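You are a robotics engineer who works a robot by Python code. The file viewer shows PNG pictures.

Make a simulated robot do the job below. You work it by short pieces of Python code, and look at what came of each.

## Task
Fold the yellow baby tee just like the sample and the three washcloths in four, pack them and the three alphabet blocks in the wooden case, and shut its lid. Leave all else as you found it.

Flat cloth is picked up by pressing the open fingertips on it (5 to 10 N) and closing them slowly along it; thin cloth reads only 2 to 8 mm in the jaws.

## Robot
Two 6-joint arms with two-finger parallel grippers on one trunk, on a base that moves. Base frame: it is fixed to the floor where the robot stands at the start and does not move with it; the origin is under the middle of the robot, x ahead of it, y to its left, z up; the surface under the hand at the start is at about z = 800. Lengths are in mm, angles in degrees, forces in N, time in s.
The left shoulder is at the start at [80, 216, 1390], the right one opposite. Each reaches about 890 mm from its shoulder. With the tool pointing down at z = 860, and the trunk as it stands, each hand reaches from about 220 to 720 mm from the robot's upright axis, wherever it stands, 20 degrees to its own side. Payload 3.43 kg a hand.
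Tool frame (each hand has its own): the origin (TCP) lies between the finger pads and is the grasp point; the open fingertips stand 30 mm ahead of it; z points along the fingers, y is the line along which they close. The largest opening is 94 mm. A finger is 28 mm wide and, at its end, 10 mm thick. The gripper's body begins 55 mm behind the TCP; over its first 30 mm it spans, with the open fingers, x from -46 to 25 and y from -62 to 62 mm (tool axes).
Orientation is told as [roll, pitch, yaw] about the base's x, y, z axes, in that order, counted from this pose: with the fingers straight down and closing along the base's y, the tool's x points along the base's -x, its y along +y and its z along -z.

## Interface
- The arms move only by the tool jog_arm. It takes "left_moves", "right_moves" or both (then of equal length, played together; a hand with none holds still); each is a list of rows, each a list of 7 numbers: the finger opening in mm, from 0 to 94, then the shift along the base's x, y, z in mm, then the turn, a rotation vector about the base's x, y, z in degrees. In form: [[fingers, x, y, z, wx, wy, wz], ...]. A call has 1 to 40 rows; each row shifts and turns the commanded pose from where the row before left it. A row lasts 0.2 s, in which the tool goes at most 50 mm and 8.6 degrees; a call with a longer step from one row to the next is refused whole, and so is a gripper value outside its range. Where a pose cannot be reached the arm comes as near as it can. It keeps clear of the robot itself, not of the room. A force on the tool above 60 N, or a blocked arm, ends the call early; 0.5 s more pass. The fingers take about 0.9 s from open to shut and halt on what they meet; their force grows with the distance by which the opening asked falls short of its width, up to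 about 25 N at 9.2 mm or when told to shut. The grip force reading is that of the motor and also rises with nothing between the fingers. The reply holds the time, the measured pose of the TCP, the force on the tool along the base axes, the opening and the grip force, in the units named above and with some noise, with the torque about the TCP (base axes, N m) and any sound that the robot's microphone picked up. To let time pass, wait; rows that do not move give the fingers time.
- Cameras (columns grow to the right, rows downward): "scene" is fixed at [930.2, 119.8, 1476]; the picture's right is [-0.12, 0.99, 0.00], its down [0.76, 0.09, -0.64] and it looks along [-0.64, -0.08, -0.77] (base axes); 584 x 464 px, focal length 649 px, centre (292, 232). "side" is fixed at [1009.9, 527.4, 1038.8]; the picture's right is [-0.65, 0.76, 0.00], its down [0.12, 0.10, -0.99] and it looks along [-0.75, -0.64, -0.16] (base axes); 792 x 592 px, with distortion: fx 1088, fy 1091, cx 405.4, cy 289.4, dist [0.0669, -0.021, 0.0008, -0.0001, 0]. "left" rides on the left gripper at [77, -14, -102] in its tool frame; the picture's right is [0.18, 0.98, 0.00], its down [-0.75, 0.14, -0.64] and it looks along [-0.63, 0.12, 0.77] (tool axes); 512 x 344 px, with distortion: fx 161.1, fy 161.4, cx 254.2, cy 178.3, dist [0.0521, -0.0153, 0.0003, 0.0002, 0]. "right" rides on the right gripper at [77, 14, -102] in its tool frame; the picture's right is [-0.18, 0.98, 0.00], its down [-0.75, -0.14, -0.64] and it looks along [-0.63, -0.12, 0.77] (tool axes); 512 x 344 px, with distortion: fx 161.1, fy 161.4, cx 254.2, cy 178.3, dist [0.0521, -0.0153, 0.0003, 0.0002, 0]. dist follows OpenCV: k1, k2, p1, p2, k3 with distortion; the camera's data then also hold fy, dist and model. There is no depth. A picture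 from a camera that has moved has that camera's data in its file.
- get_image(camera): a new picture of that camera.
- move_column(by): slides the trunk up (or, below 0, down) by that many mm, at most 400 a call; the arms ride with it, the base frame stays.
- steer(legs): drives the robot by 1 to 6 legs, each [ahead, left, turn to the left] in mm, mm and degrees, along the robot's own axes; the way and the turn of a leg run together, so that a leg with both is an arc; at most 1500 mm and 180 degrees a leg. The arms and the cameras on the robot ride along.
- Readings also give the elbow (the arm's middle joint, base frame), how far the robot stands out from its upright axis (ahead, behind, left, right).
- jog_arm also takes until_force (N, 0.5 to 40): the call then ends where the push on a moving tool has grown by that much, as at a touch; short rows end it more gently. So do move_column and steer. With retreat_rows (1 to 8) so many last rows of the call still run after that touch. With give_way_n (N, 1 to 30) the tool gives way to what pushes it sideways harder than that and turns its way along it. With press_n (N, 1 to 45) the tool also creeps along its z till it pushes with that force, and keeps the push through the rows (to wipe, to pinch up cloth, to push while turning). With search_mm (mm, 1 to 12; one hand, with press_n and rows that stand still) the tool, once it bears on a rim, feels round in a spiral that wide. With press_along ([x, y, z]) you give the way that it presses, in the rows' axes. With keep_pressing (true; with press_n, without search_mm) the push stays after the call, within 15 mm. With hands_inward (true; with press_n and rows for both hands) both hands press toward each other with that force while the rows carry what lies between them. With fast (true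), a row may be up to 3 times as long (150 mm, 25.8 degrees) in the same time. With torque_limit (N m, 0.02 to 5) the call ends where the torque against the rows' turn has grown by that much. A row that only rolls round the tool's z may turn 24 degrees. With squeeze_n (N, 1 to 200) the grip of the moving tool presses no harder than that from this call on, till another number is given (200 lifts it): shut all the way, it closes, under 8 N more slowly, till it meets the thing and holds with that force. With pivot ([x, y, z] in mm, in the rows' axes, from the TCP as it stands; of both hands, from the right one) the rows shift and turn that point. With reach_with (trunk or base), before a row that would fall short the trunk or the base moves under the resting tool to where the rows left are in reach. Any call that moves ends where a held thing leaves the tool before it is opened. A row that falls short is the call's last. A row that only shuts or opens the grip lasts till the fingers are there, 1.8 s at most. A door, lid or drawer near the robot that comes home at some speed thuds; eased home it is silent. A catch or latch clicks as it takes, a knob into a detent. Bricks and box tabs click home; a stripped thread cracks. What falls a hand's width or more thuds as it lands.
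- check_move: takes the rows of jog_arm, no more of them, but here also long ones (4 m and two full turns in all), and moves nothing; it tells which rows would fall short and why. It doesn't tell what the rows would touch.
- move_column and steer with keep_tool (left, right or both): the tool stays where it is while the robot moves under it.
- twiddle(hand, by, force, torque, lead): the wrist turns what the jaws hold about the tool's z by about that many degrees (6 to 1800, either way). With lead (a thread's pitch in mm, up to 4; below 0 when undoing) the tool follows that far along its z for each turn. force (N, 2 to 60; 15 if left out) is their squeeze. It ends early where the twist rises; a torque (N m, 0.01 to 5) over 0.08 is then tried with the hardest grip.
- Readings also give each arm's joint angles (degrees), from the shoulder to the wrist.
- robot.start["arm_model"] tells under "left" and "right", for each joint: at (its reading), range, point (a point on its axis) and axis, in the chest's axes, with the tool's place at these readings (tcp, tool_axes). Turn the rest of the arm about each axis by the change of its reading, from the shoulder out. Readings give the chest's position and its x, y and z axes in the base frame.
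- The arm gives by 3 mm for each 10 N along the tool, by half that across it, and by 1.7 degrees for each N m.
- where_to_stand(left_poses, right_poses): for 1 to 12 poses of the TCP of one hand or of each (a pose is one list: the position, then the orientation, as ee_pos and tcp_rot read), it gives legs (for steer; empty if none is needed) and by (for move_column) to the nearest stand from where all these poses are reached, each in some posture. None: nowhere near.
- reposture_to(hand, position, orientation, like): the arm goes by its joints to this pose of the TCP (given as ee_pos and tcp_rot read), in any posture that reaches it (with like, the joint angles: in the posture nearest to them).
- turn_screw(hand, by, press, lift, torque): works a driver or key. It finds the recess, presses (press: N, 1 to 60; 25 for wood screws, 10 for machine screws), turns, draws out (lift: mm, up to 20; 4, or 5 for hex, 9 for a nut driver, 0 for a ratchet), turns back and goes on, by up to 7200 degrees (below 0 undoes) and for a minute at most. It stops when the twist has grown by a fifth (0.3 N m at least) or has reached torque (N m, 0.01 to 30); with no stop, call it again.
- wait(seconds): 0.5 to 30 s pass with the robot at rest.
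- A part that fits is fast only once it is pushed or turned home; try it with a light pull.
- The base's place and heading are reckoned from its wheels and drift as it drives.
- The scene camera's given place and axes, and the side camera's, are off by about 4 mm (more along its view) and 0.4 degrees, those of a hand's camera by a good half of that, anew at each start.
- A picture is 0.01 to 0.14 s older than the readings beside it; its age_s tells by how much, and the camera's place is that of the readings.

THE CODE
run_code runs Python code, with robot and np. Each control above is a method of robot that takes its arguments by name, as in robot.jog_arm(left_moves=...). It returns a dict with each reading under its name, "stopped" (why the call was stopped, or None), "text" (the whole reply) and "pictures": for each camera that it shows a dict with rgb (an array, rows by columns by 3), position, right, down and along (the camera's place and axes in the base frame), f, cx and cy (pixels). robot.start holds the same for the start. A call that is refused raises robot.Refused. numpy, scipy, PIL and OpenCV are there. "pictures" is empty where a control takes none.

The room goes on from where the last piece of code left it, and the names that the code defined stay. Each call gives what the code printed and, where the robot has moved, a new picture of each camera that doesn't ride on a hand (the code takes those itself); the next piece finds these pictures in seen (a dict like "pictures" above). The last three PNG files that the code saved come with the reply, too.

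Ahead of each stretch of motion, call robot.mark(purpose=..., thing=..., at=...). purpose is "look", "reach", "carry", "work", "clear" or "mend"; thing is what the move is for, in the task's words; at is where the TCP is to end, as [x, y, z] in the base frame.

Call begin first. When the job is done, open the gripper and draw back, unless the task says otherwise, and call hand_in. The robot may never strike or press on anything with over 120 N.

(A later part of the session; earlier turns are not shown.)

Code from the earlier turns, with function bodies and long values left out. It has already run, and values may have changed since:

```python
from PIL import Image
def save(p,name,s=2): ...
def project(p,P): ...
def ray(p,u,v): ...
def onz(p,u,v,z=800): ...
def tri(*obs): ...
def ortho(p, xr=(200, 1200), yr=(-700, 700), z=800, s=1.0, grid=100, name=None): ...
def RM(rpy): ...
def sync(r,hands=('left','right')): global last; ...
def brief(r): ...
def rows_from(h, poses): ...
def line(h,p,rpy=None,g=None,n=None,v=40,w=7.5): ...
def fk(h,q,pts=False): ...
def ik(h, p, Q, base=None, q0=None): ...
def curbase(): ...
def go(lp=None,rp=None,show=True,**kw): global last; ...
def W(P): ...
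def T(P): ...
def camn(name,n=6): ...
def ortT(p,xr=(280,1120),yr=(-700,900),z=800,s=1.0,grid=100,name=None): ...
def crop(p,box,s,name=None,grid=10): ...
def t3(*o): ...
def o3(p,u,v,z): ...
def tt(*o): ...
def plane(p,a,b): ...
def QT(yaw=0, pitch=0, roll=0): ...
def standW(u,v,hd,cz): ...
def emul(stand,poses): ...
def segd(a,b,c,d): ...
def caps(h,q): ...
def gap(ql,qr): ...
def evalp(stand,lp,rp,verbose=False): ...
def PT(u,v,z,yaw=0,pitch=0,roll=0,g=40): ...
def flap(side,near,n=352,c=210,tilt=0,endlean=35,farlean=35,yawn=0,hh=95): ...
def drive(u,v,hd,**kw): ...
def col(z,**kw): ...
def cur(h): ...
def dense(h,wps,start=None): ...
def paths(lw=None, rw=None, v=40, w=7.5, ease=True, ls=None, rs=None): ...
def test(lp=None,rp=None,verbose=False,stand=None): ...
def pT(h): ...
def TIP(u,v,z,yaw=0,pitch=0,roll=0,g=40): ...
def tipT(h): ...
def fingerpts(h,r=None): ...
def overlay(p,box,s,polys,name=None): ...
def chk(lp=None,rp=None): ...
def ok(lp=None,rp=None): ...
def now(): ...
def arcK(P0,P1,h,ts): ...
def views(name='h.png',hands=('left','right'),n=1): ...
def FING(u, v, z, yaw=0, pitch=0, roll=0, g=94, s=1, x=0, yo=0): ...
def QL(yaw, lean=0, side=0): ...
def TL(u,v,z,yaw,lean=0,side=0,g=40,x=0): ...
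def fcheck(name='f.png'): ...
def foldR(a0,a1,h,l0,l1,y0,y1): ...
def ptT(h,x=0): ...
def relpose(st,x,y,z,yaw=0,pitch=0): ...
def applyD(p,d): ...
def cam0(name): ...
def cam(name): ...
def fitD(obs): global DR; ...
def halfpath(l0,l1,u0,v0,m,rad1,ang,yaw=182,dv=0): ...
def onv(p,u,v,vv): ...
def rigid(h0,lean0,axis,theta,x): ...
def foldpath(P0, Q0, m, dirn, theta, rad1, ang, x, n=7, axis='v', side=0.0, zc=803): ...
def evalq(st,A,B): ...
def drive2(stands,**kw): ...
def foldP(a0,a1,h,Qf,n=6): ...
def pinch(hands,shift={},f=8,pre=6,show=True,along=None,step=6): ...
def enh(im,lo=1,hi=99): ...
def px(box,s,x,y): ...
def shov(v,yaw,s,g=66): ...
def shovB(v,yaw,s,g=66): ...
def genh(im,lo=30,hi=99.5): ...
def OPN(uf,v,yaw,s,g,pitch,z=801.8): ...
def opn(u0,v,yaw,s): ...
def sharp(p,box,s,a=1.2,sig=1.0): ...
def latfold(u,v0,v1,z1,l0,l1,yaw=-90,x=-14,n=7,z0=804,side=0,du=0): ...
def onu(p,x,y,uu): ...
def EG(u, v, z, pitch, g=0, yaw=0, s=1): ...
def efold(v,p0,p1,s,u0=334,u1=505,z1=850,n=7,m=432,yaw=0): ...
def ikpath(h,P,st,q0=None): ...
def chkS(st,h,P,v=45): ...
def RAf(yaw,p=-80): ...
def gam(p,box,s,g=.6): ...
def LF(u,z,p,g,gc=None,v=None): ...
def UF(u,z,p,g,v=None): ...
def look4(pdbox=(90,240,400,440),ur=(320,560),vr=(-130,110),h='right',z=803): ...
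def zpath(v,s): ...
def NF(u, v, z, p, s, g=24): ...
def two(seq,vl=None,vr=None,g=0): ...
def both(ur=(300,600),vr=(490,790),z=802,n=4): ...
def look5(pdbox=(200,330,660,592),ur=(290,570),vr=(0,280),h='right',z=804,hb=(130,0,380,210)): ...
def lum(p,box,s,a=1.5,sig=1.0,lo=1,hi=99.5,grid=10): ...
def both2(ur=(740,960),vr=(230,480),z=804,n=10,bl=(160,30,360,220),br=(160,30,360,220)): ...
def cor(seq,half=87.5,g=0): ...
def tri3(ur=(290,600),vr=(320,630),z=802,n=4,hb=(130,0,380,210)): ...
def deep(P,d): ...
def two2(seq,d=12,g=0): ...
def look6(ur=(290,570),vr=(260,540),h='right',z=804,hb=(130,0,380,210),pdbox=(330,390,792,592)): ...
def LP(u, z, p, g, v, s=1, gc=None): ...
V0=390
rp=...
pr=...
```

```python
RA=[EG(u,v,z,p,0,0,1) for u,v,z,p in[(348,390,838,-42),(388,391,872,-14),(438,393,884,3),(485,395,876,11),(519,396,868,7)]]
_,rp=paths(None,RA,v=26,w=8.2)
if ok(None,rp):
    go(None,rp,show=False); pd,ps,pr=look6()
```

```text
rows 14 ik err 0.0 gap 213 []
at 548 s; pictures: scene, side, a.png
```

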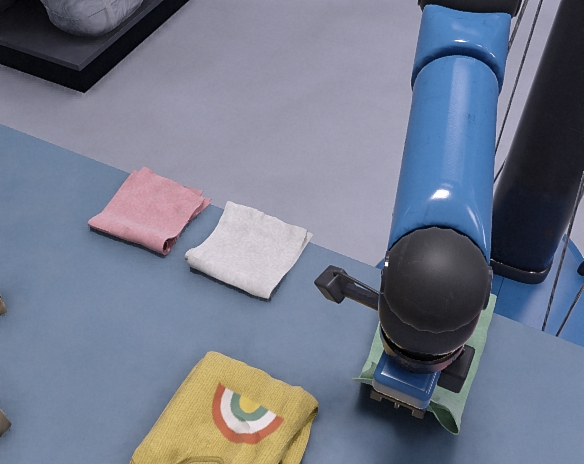

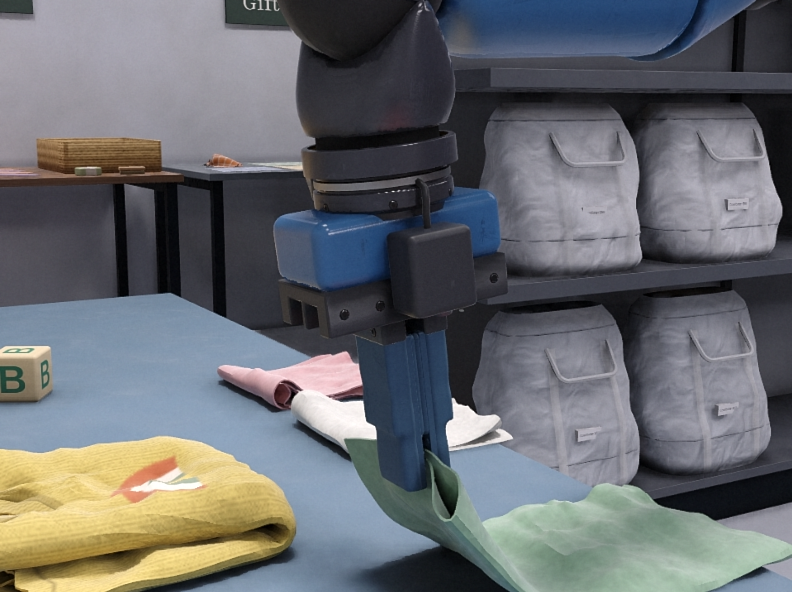

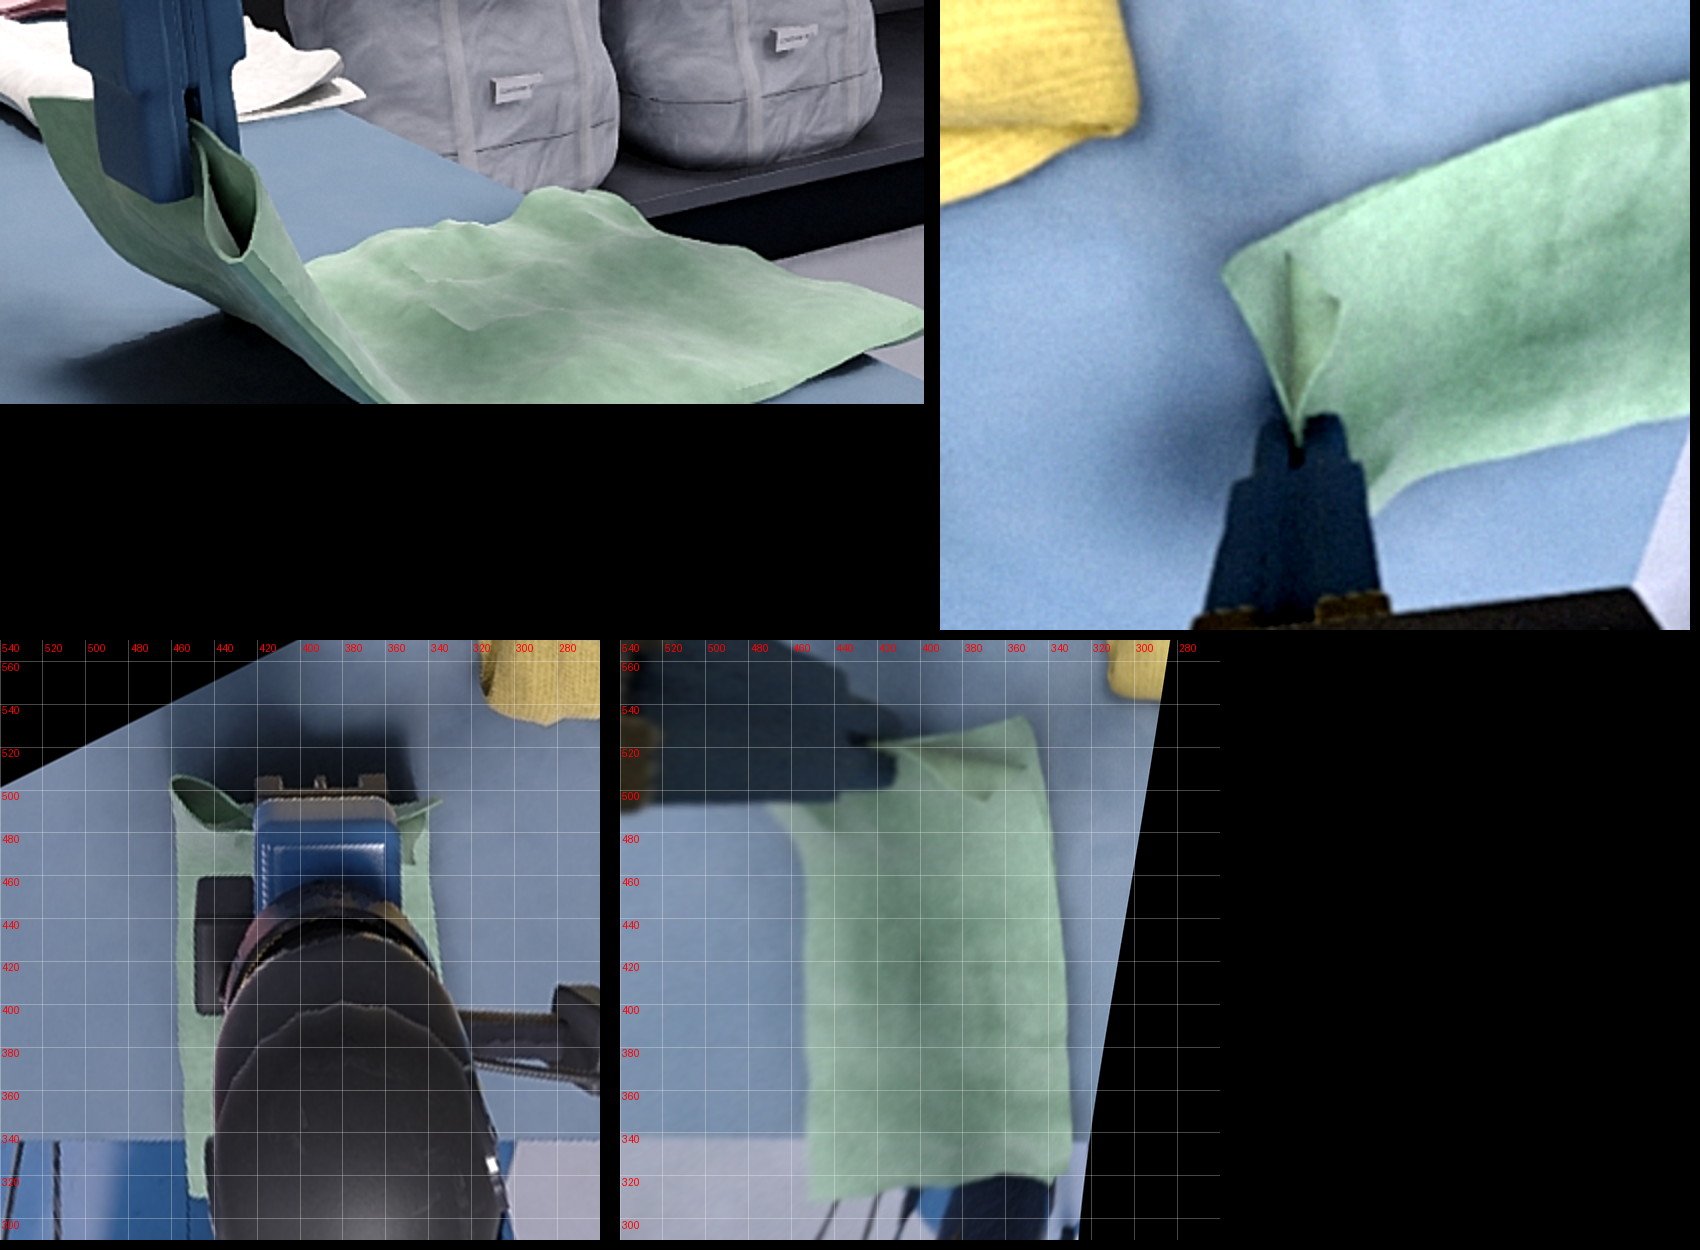

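```python
RA=[EG(u,v,z,p,0,0,1) for u,v,z,p in[(526,396,868,7),(484,394,886,4),(440,392,894,1),(402,390,883,-2),(376,389,857,-11),(360,388,836,-25)]]
_,r1=paths(None,RA[1:],v=24,rs=RA[0]); rp=[RA[0],RA[0]]+r1
if ok(None,rp):
    go(None,rp,show=False); pd,ps,pr=look6()
```

```text
rows 13 ik err 0.0 gap 215 []
at 551 s; pictures: scene, side, a.png
```

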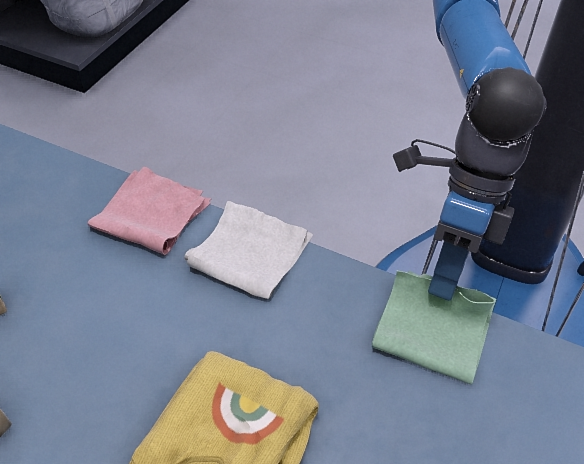

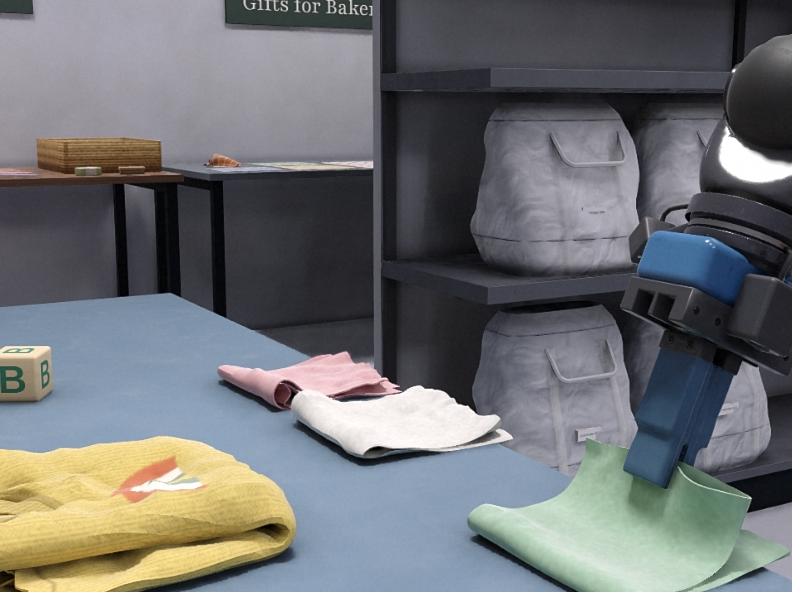

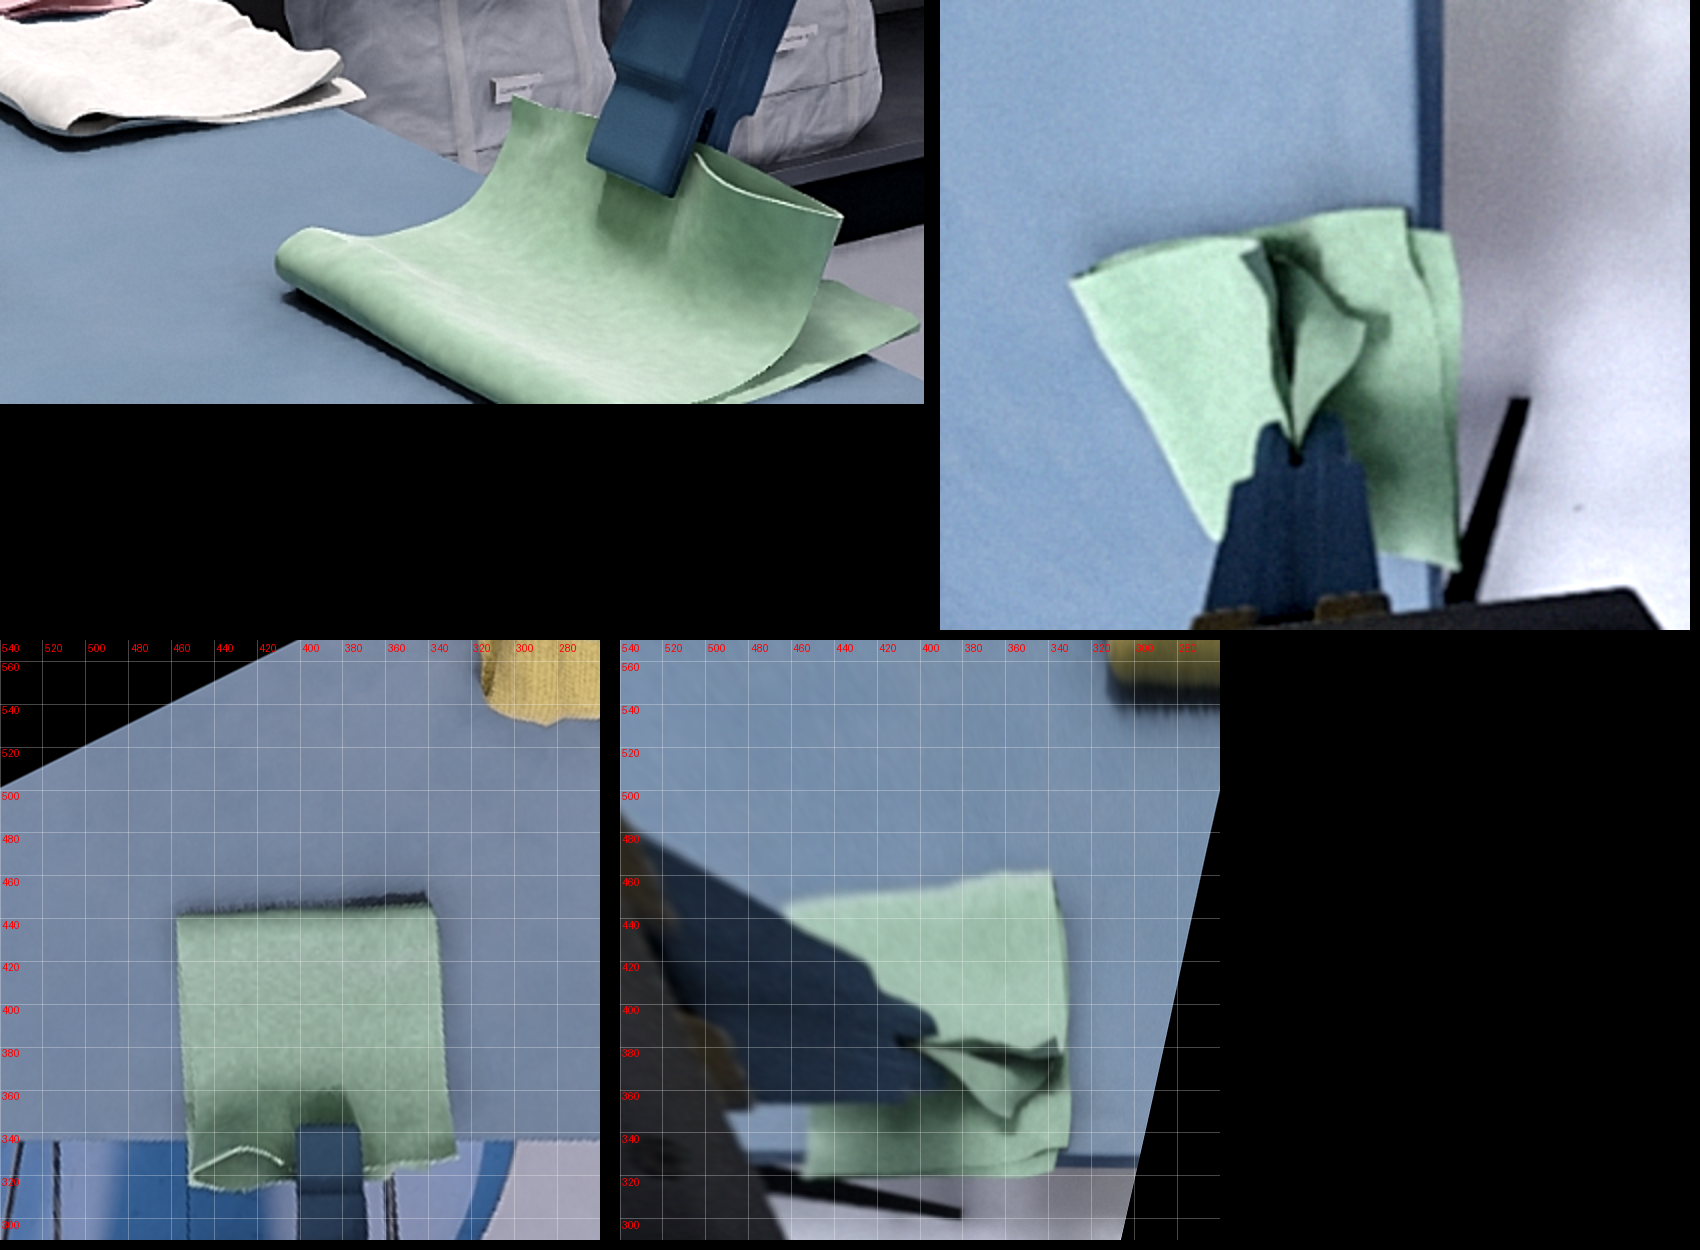

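```python
V0=389
rp=[EG(u,V0,z,p,g,0,1) for u,z,p,g in[(353,831,-33,0),(347,826,-41,0),(342,823,-49,0),(339,822,-56,0),(338,823,-58,18),(332,824,-60,22),(318,825,-64,24),(303,823,-71,34),(293,813,-78,50),(296,806,-82,58)]]
if ok(None,rp):
    go(None,rp[:4],show=False)
    robot.mark(purpose='clear',thing='green washcloth',at=rp[-1][0].tolist())
    go(None,rp[4:],show=False); pd,ps,pr=look6(hb=(150,10,350,220)); lum(pr,(195,45,310,195),7,a=1,grid=10).save('b.png')
```

```text
rows 10 ik err 0.0 gap 217 []
at 553 s; pictures: scene, side, a.png, b.png
```

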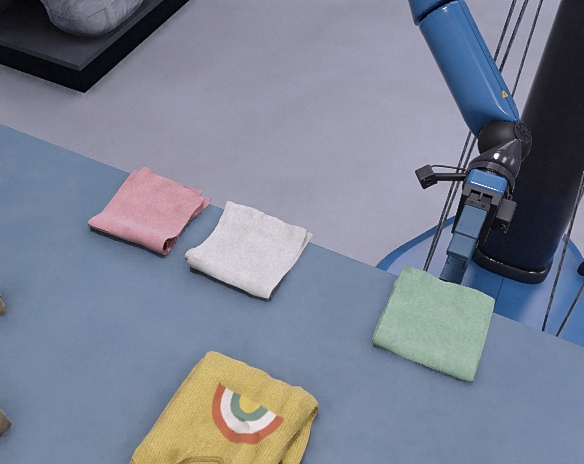

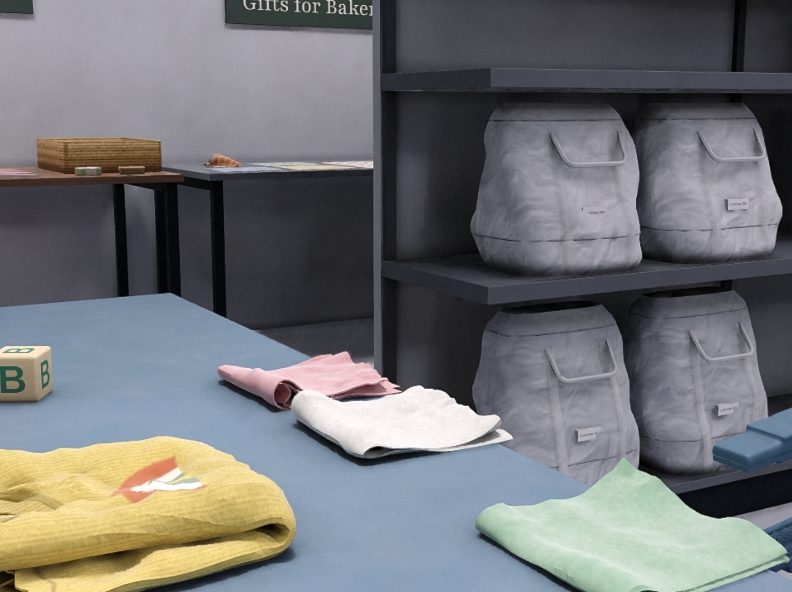

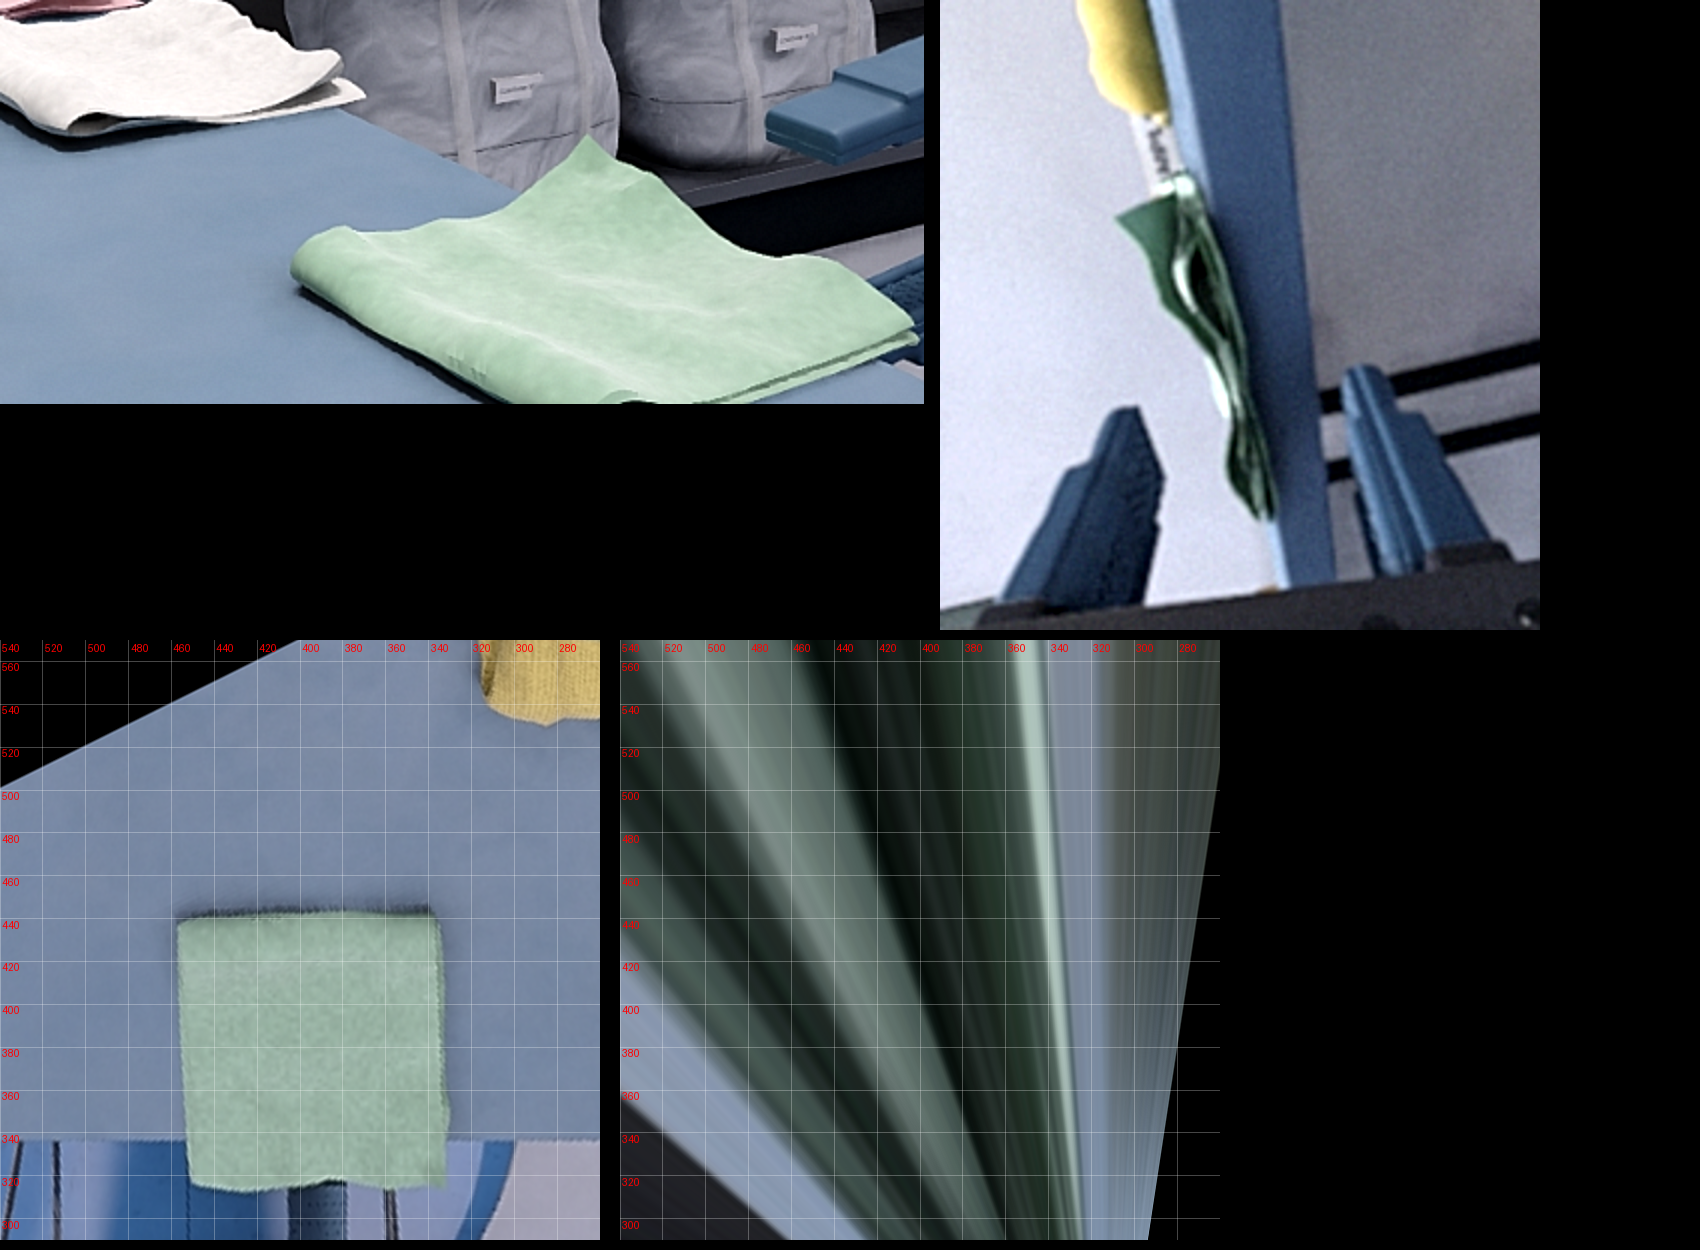

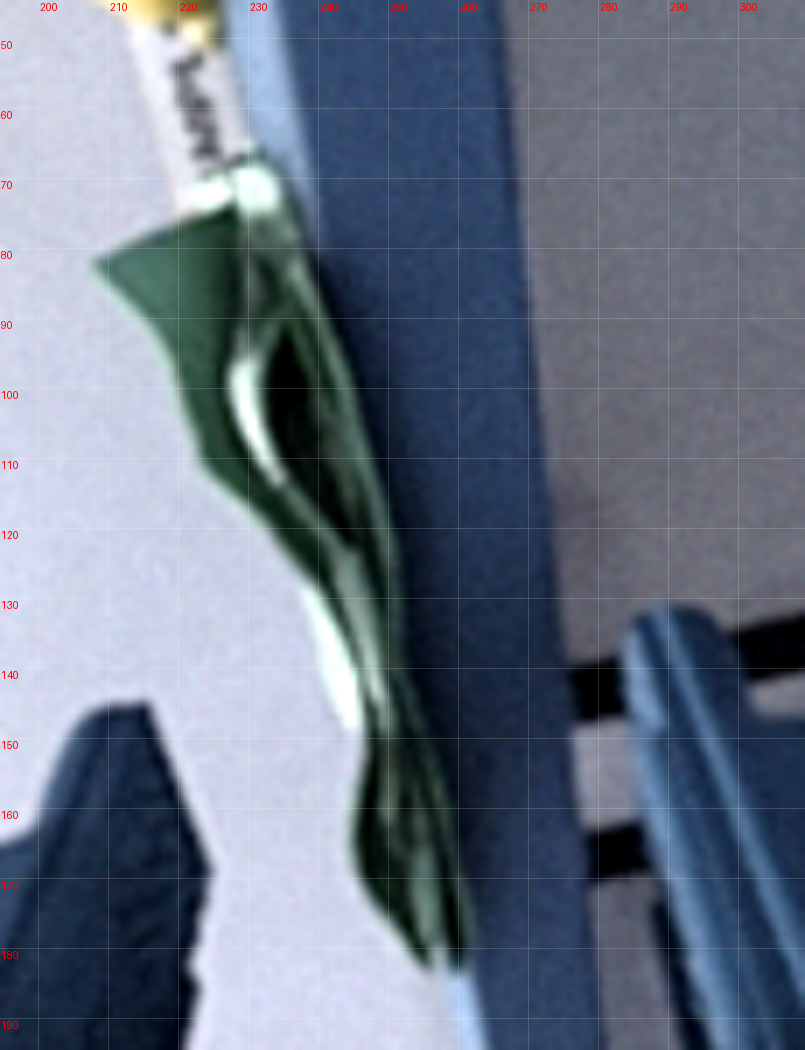

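```python
V0=389
seq=[(308,806,58),(321,806,56),(330,806,50),(332,806,38),(332.5,806,24),(332.5,806,12),(332.5,806,0),(332.5,806,0)]
rp=[EG(u,V0,z,-82,g,0,1) for u,z,g in seq]
if ok(None,rp):
    robot.mark(purpose='reach',thing='green washcloth',at=rp[-1][0].tolist())
    go(None,rp); pd,ps,pr=look6(hb=(150,10,350,220)); lum(pr,(195,45,310,195),7,a=1,grid=10).save('b.png')
```

```text
rows 8 ik err 0.0 gap 263 []
t 565.2 stopped None base [54.6, 482.0, -19.3] chest [53.9, 484.6, 1385.1]
  left [556.7, 557.0, 970.3] [23.5, -8.2, -91.5] F [0.5, -0.1, -0.7] w 47.1 gf 0.1 q [3.8, -6.5, 0.0, 128.2, 1.8, -96.9, -73.7]
  right [414.2, 266.0, 805.9] [-82.2, 0.3, 70.3] F [1.5, 1.2, 5.0] w 5.1 gf 5.9 q [-45.1, -17.1, 0.0, 76.4, -108.4, -48.3, 34.3]
at 565 s; pictures: scene, side, a.png, b.png
```

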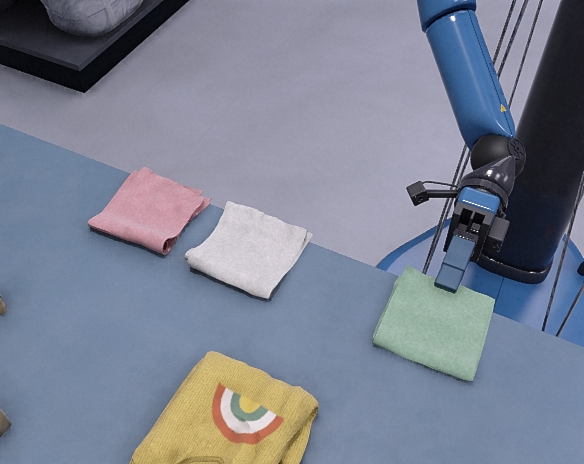

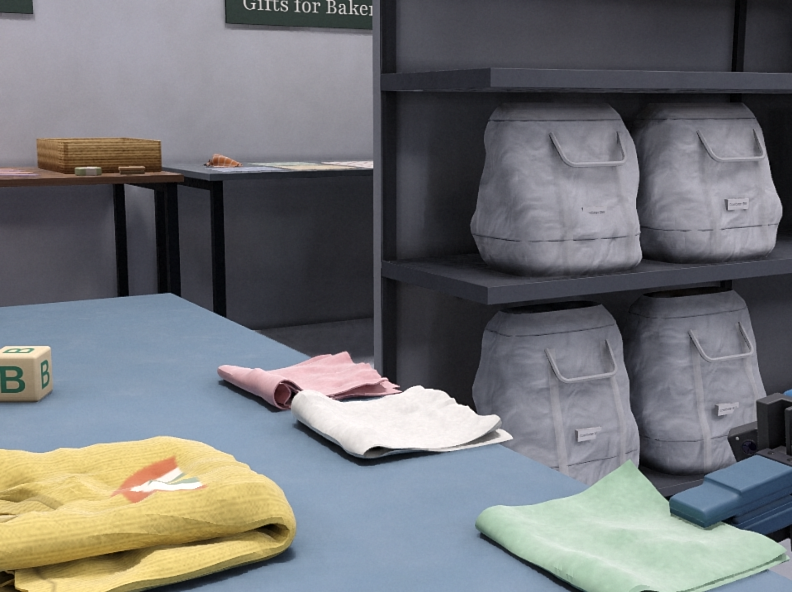

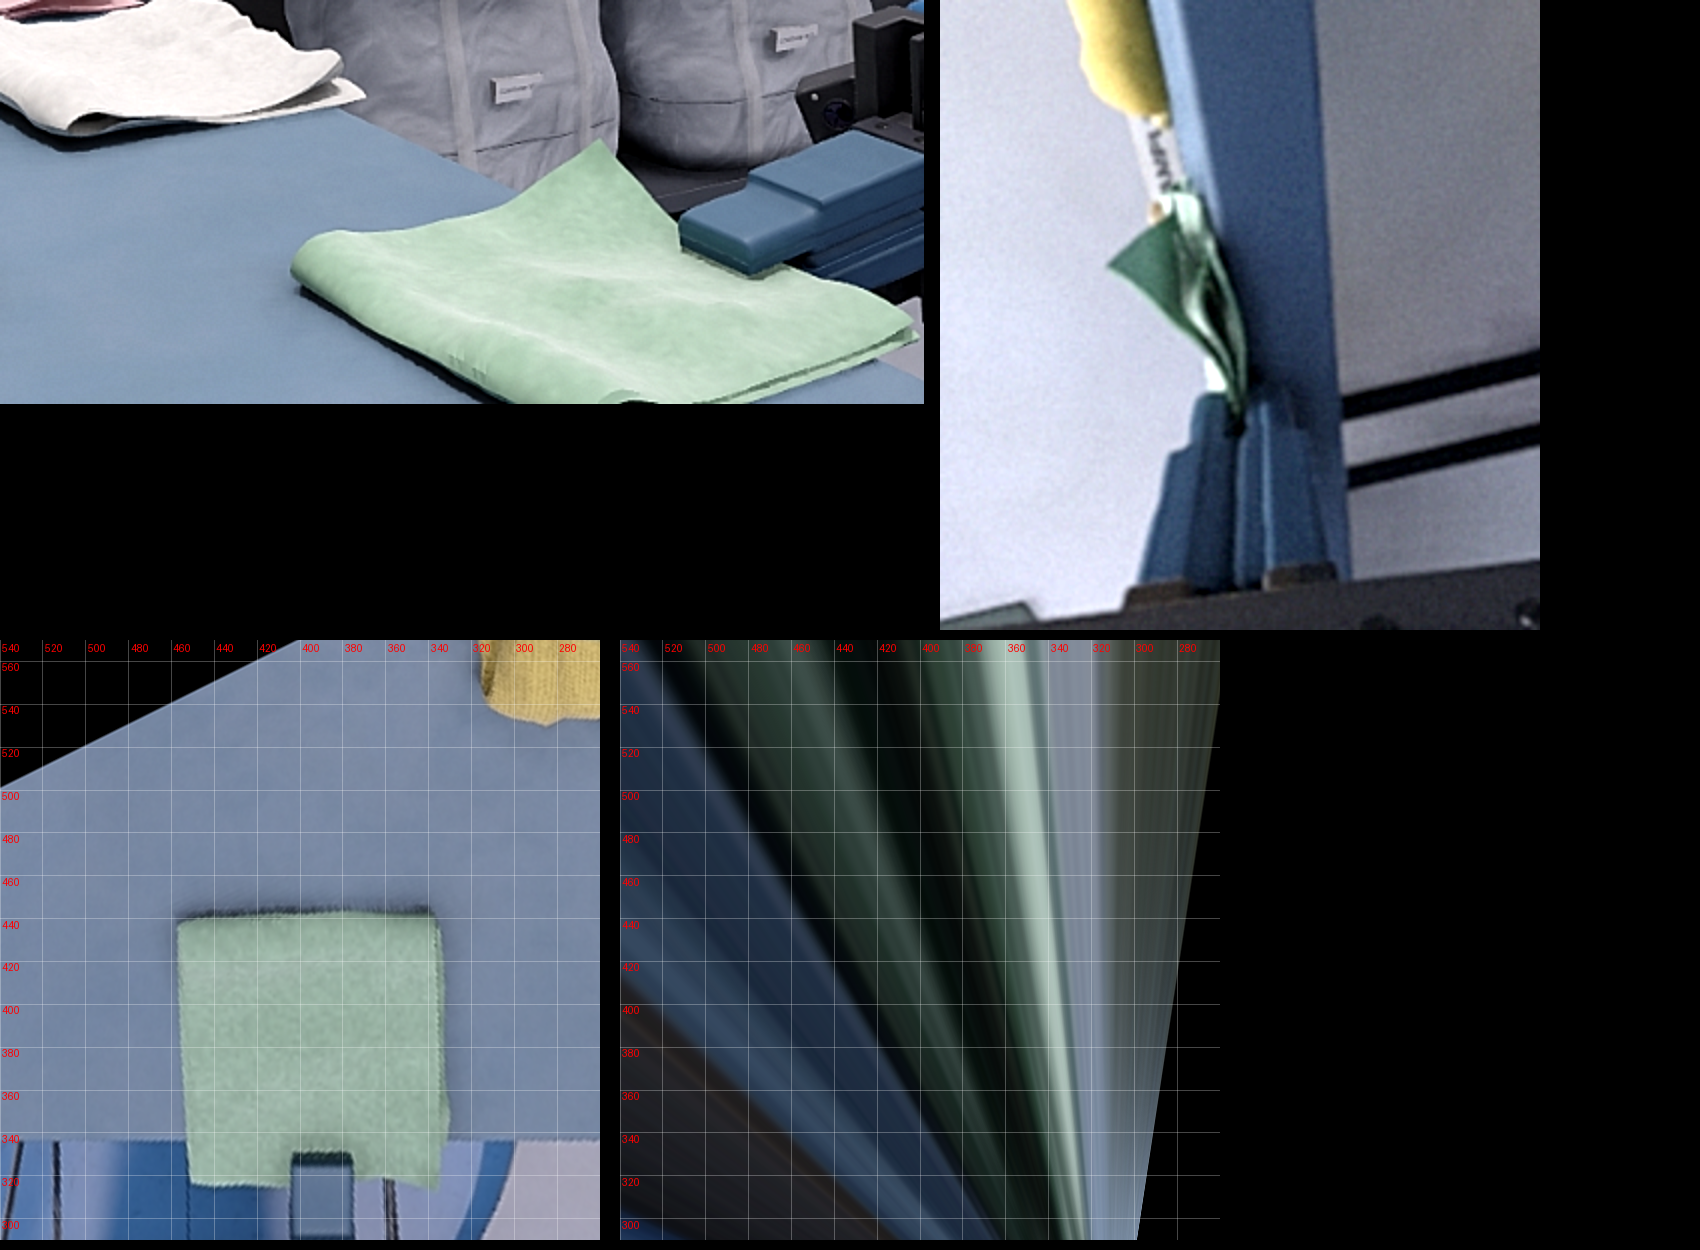

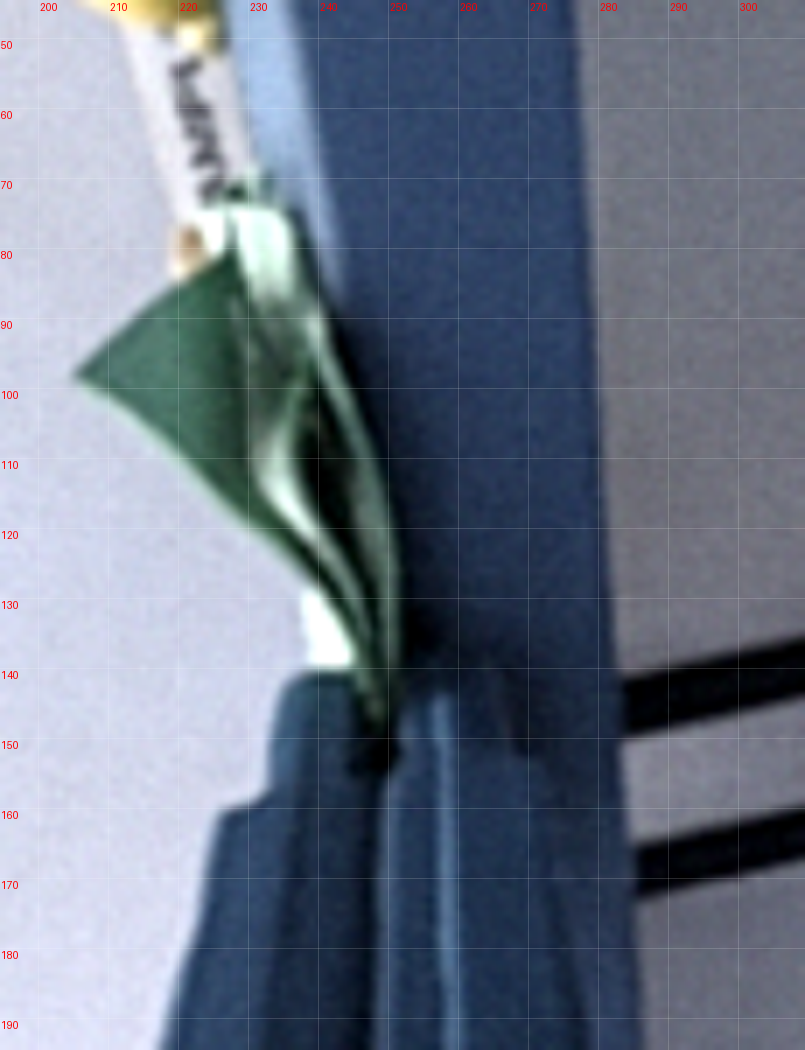

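```python
RA=[EG(u,v,z,p,0,0,1) for u,v,z,p in[(338,V0,832,-64),(356,V0,878,-36),(372,V0-15,925,-16),(368,310,948,-14),(358,250,950,-15)]]
_,rp=paths(None,RA,v=30,w=8)
print(chkS((-110,100,0.4,1385),'left',[TIP(400,330,930,-80,-25,0,30),NF(582,246,860,-25,-1),NF(582,246,802,-25,-1),NF(450,300,802,-18,-1),NF(352,300,802,-12,-1),EG(330,300,880,-40,70,0,-1),EG(270,300,830,-75,80,0,-1),EG(275,300,812,-82,80,0,-1),EG(332,300,812,-82,80,0,-1)]))
if ok(None,rp):
    robot.mark(purpose='carry',thing='green washcloth',at=EG(358,-123,950,-15,0,0,1)[0].tolist())
    go(None,rp); pd,ps,pr=look6(hb=(150,10,350,220))
```

```text
(28, "left hand would fall short: row 24, 25, 26 (row 24: the arm can't take that pose from this posture; short by 7.0 mm and 2.0 degrees; another posture of the arm reaches th")
rows 14 ik err 0.0 gap 215 []
t 568.4 stopped None base [54.6, 482.0, -19.3] chest [53.7, 484.4, 1385.1]
  left [556.6, 556.9, 970.4] [23.5, -8.2, -91.5] F [0.6, 1.0, -0.6] w 47.1 gf 0.1 q [3.8, -6.5, 0.0, 128.2, 1.8, -96.9, -73.7]
  right [411.6, 119.1, 974.6] [-15.0, 0.1, 70.5] F [-0.8, -1.1, 0.4] w 5.1 gf 5.5 q [1.9, 0.9, 0.0, 123.6, 0.3, -109.5, -91.5]
at 570 s; pictures: scene, side, a.png
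```

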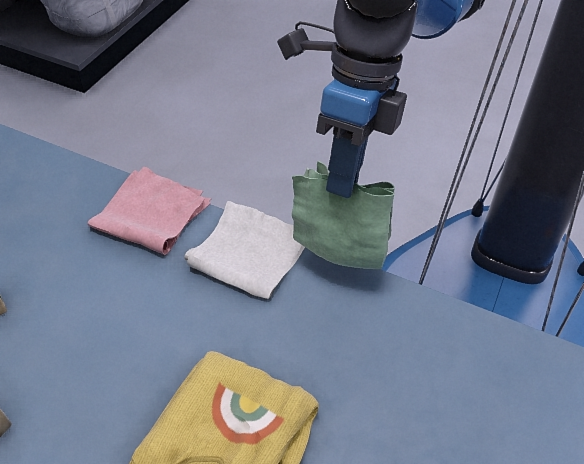

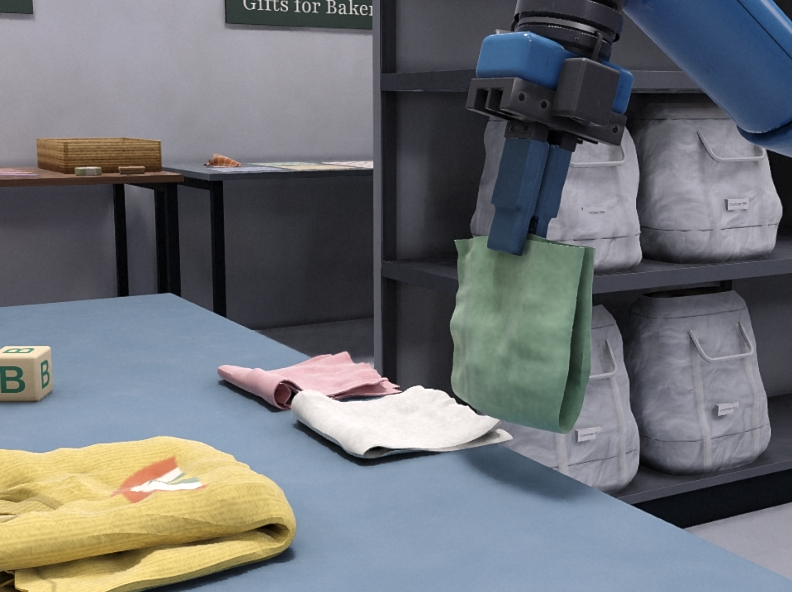

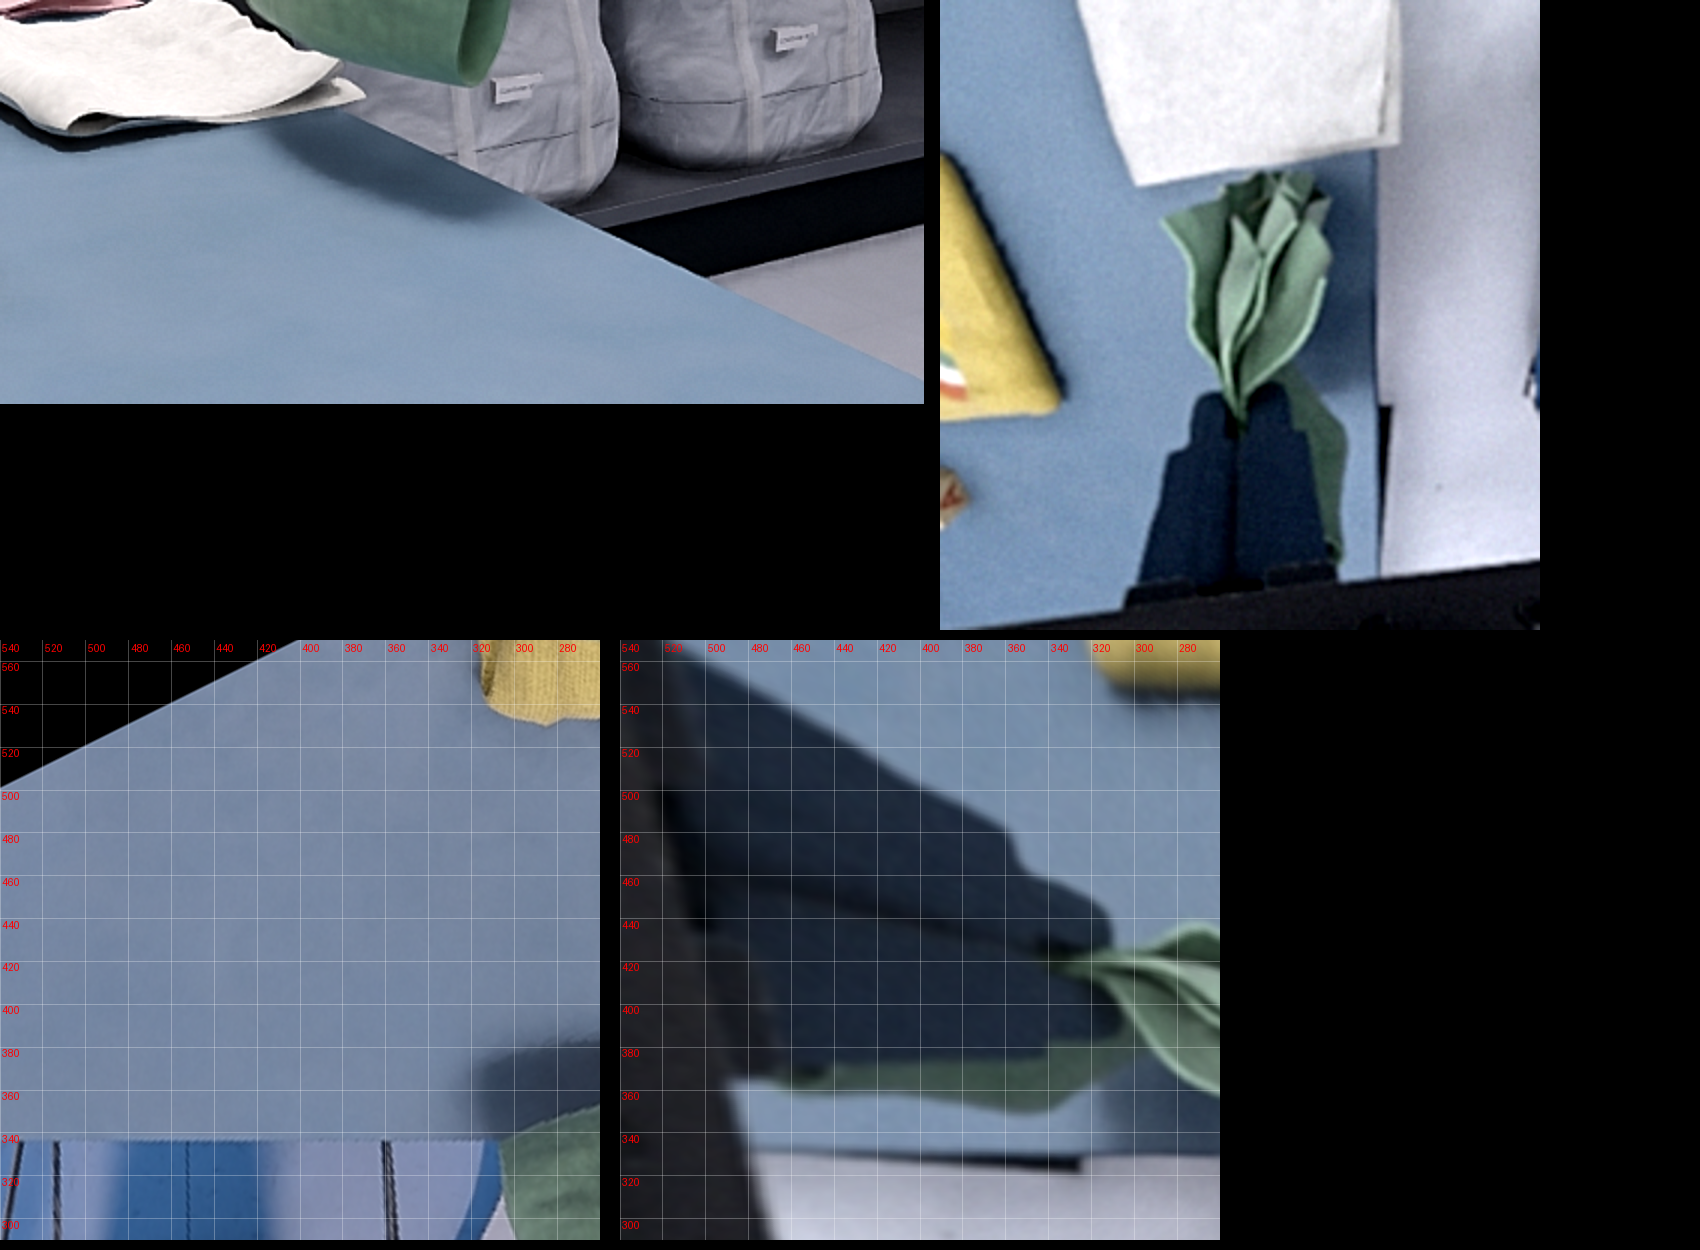

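```python
print(onv(pd,565,432,312),onv(pd,453,400,195),onv(pd,345,352,-80),onv(pd,418,388,78))
P=[TIP(400,330,930,-80,-25,0,30),NF(582,246,860,-25,-1),NF(582,246,802,-25,-1),NF(450,300,802,-18,-1),NF(352,300,802,-12,-1),EG(330,300,885,-40,70,0,-1),EG(272,300,850,-68,80,0,-1),EG(278,300,812,-80,80,0,-1),EG(332,300,812,-80,80,0,-1)]
for st in[(-110,130),(-120,160),(-120,190),(-110,200),(-130,140),(-110,215)]:
    print(st,chkS((*st,0.4,1385),'left',P))
ps=camn('scene',6); pd=camn('side',4)
im=Image.new('RGB',(1900,800)); im.paste(ortT(ps,(480,760),(120,400),z=825,s=2.8,grid=20),(0,0)); im.paste(sharp(pd,(0,410,330,592),3,.5),(800,0)); im.save('a.png')
```

```text
[359.  312.  840.3] [367.8 195.  834.9] [315.4 -80.  811.2] [327.6  78.  812.4]
(-110, 130) (28, 'ok')
(-120, 160) (29, 'ok')
(-120, 190) (30, 'ok')
(-110, 200) (30, 'ok')
(-130, 140) (29, 'ok')
(-110, 215) (30, 'ok')
at 570 s; pictures: scene, side, a.png
```

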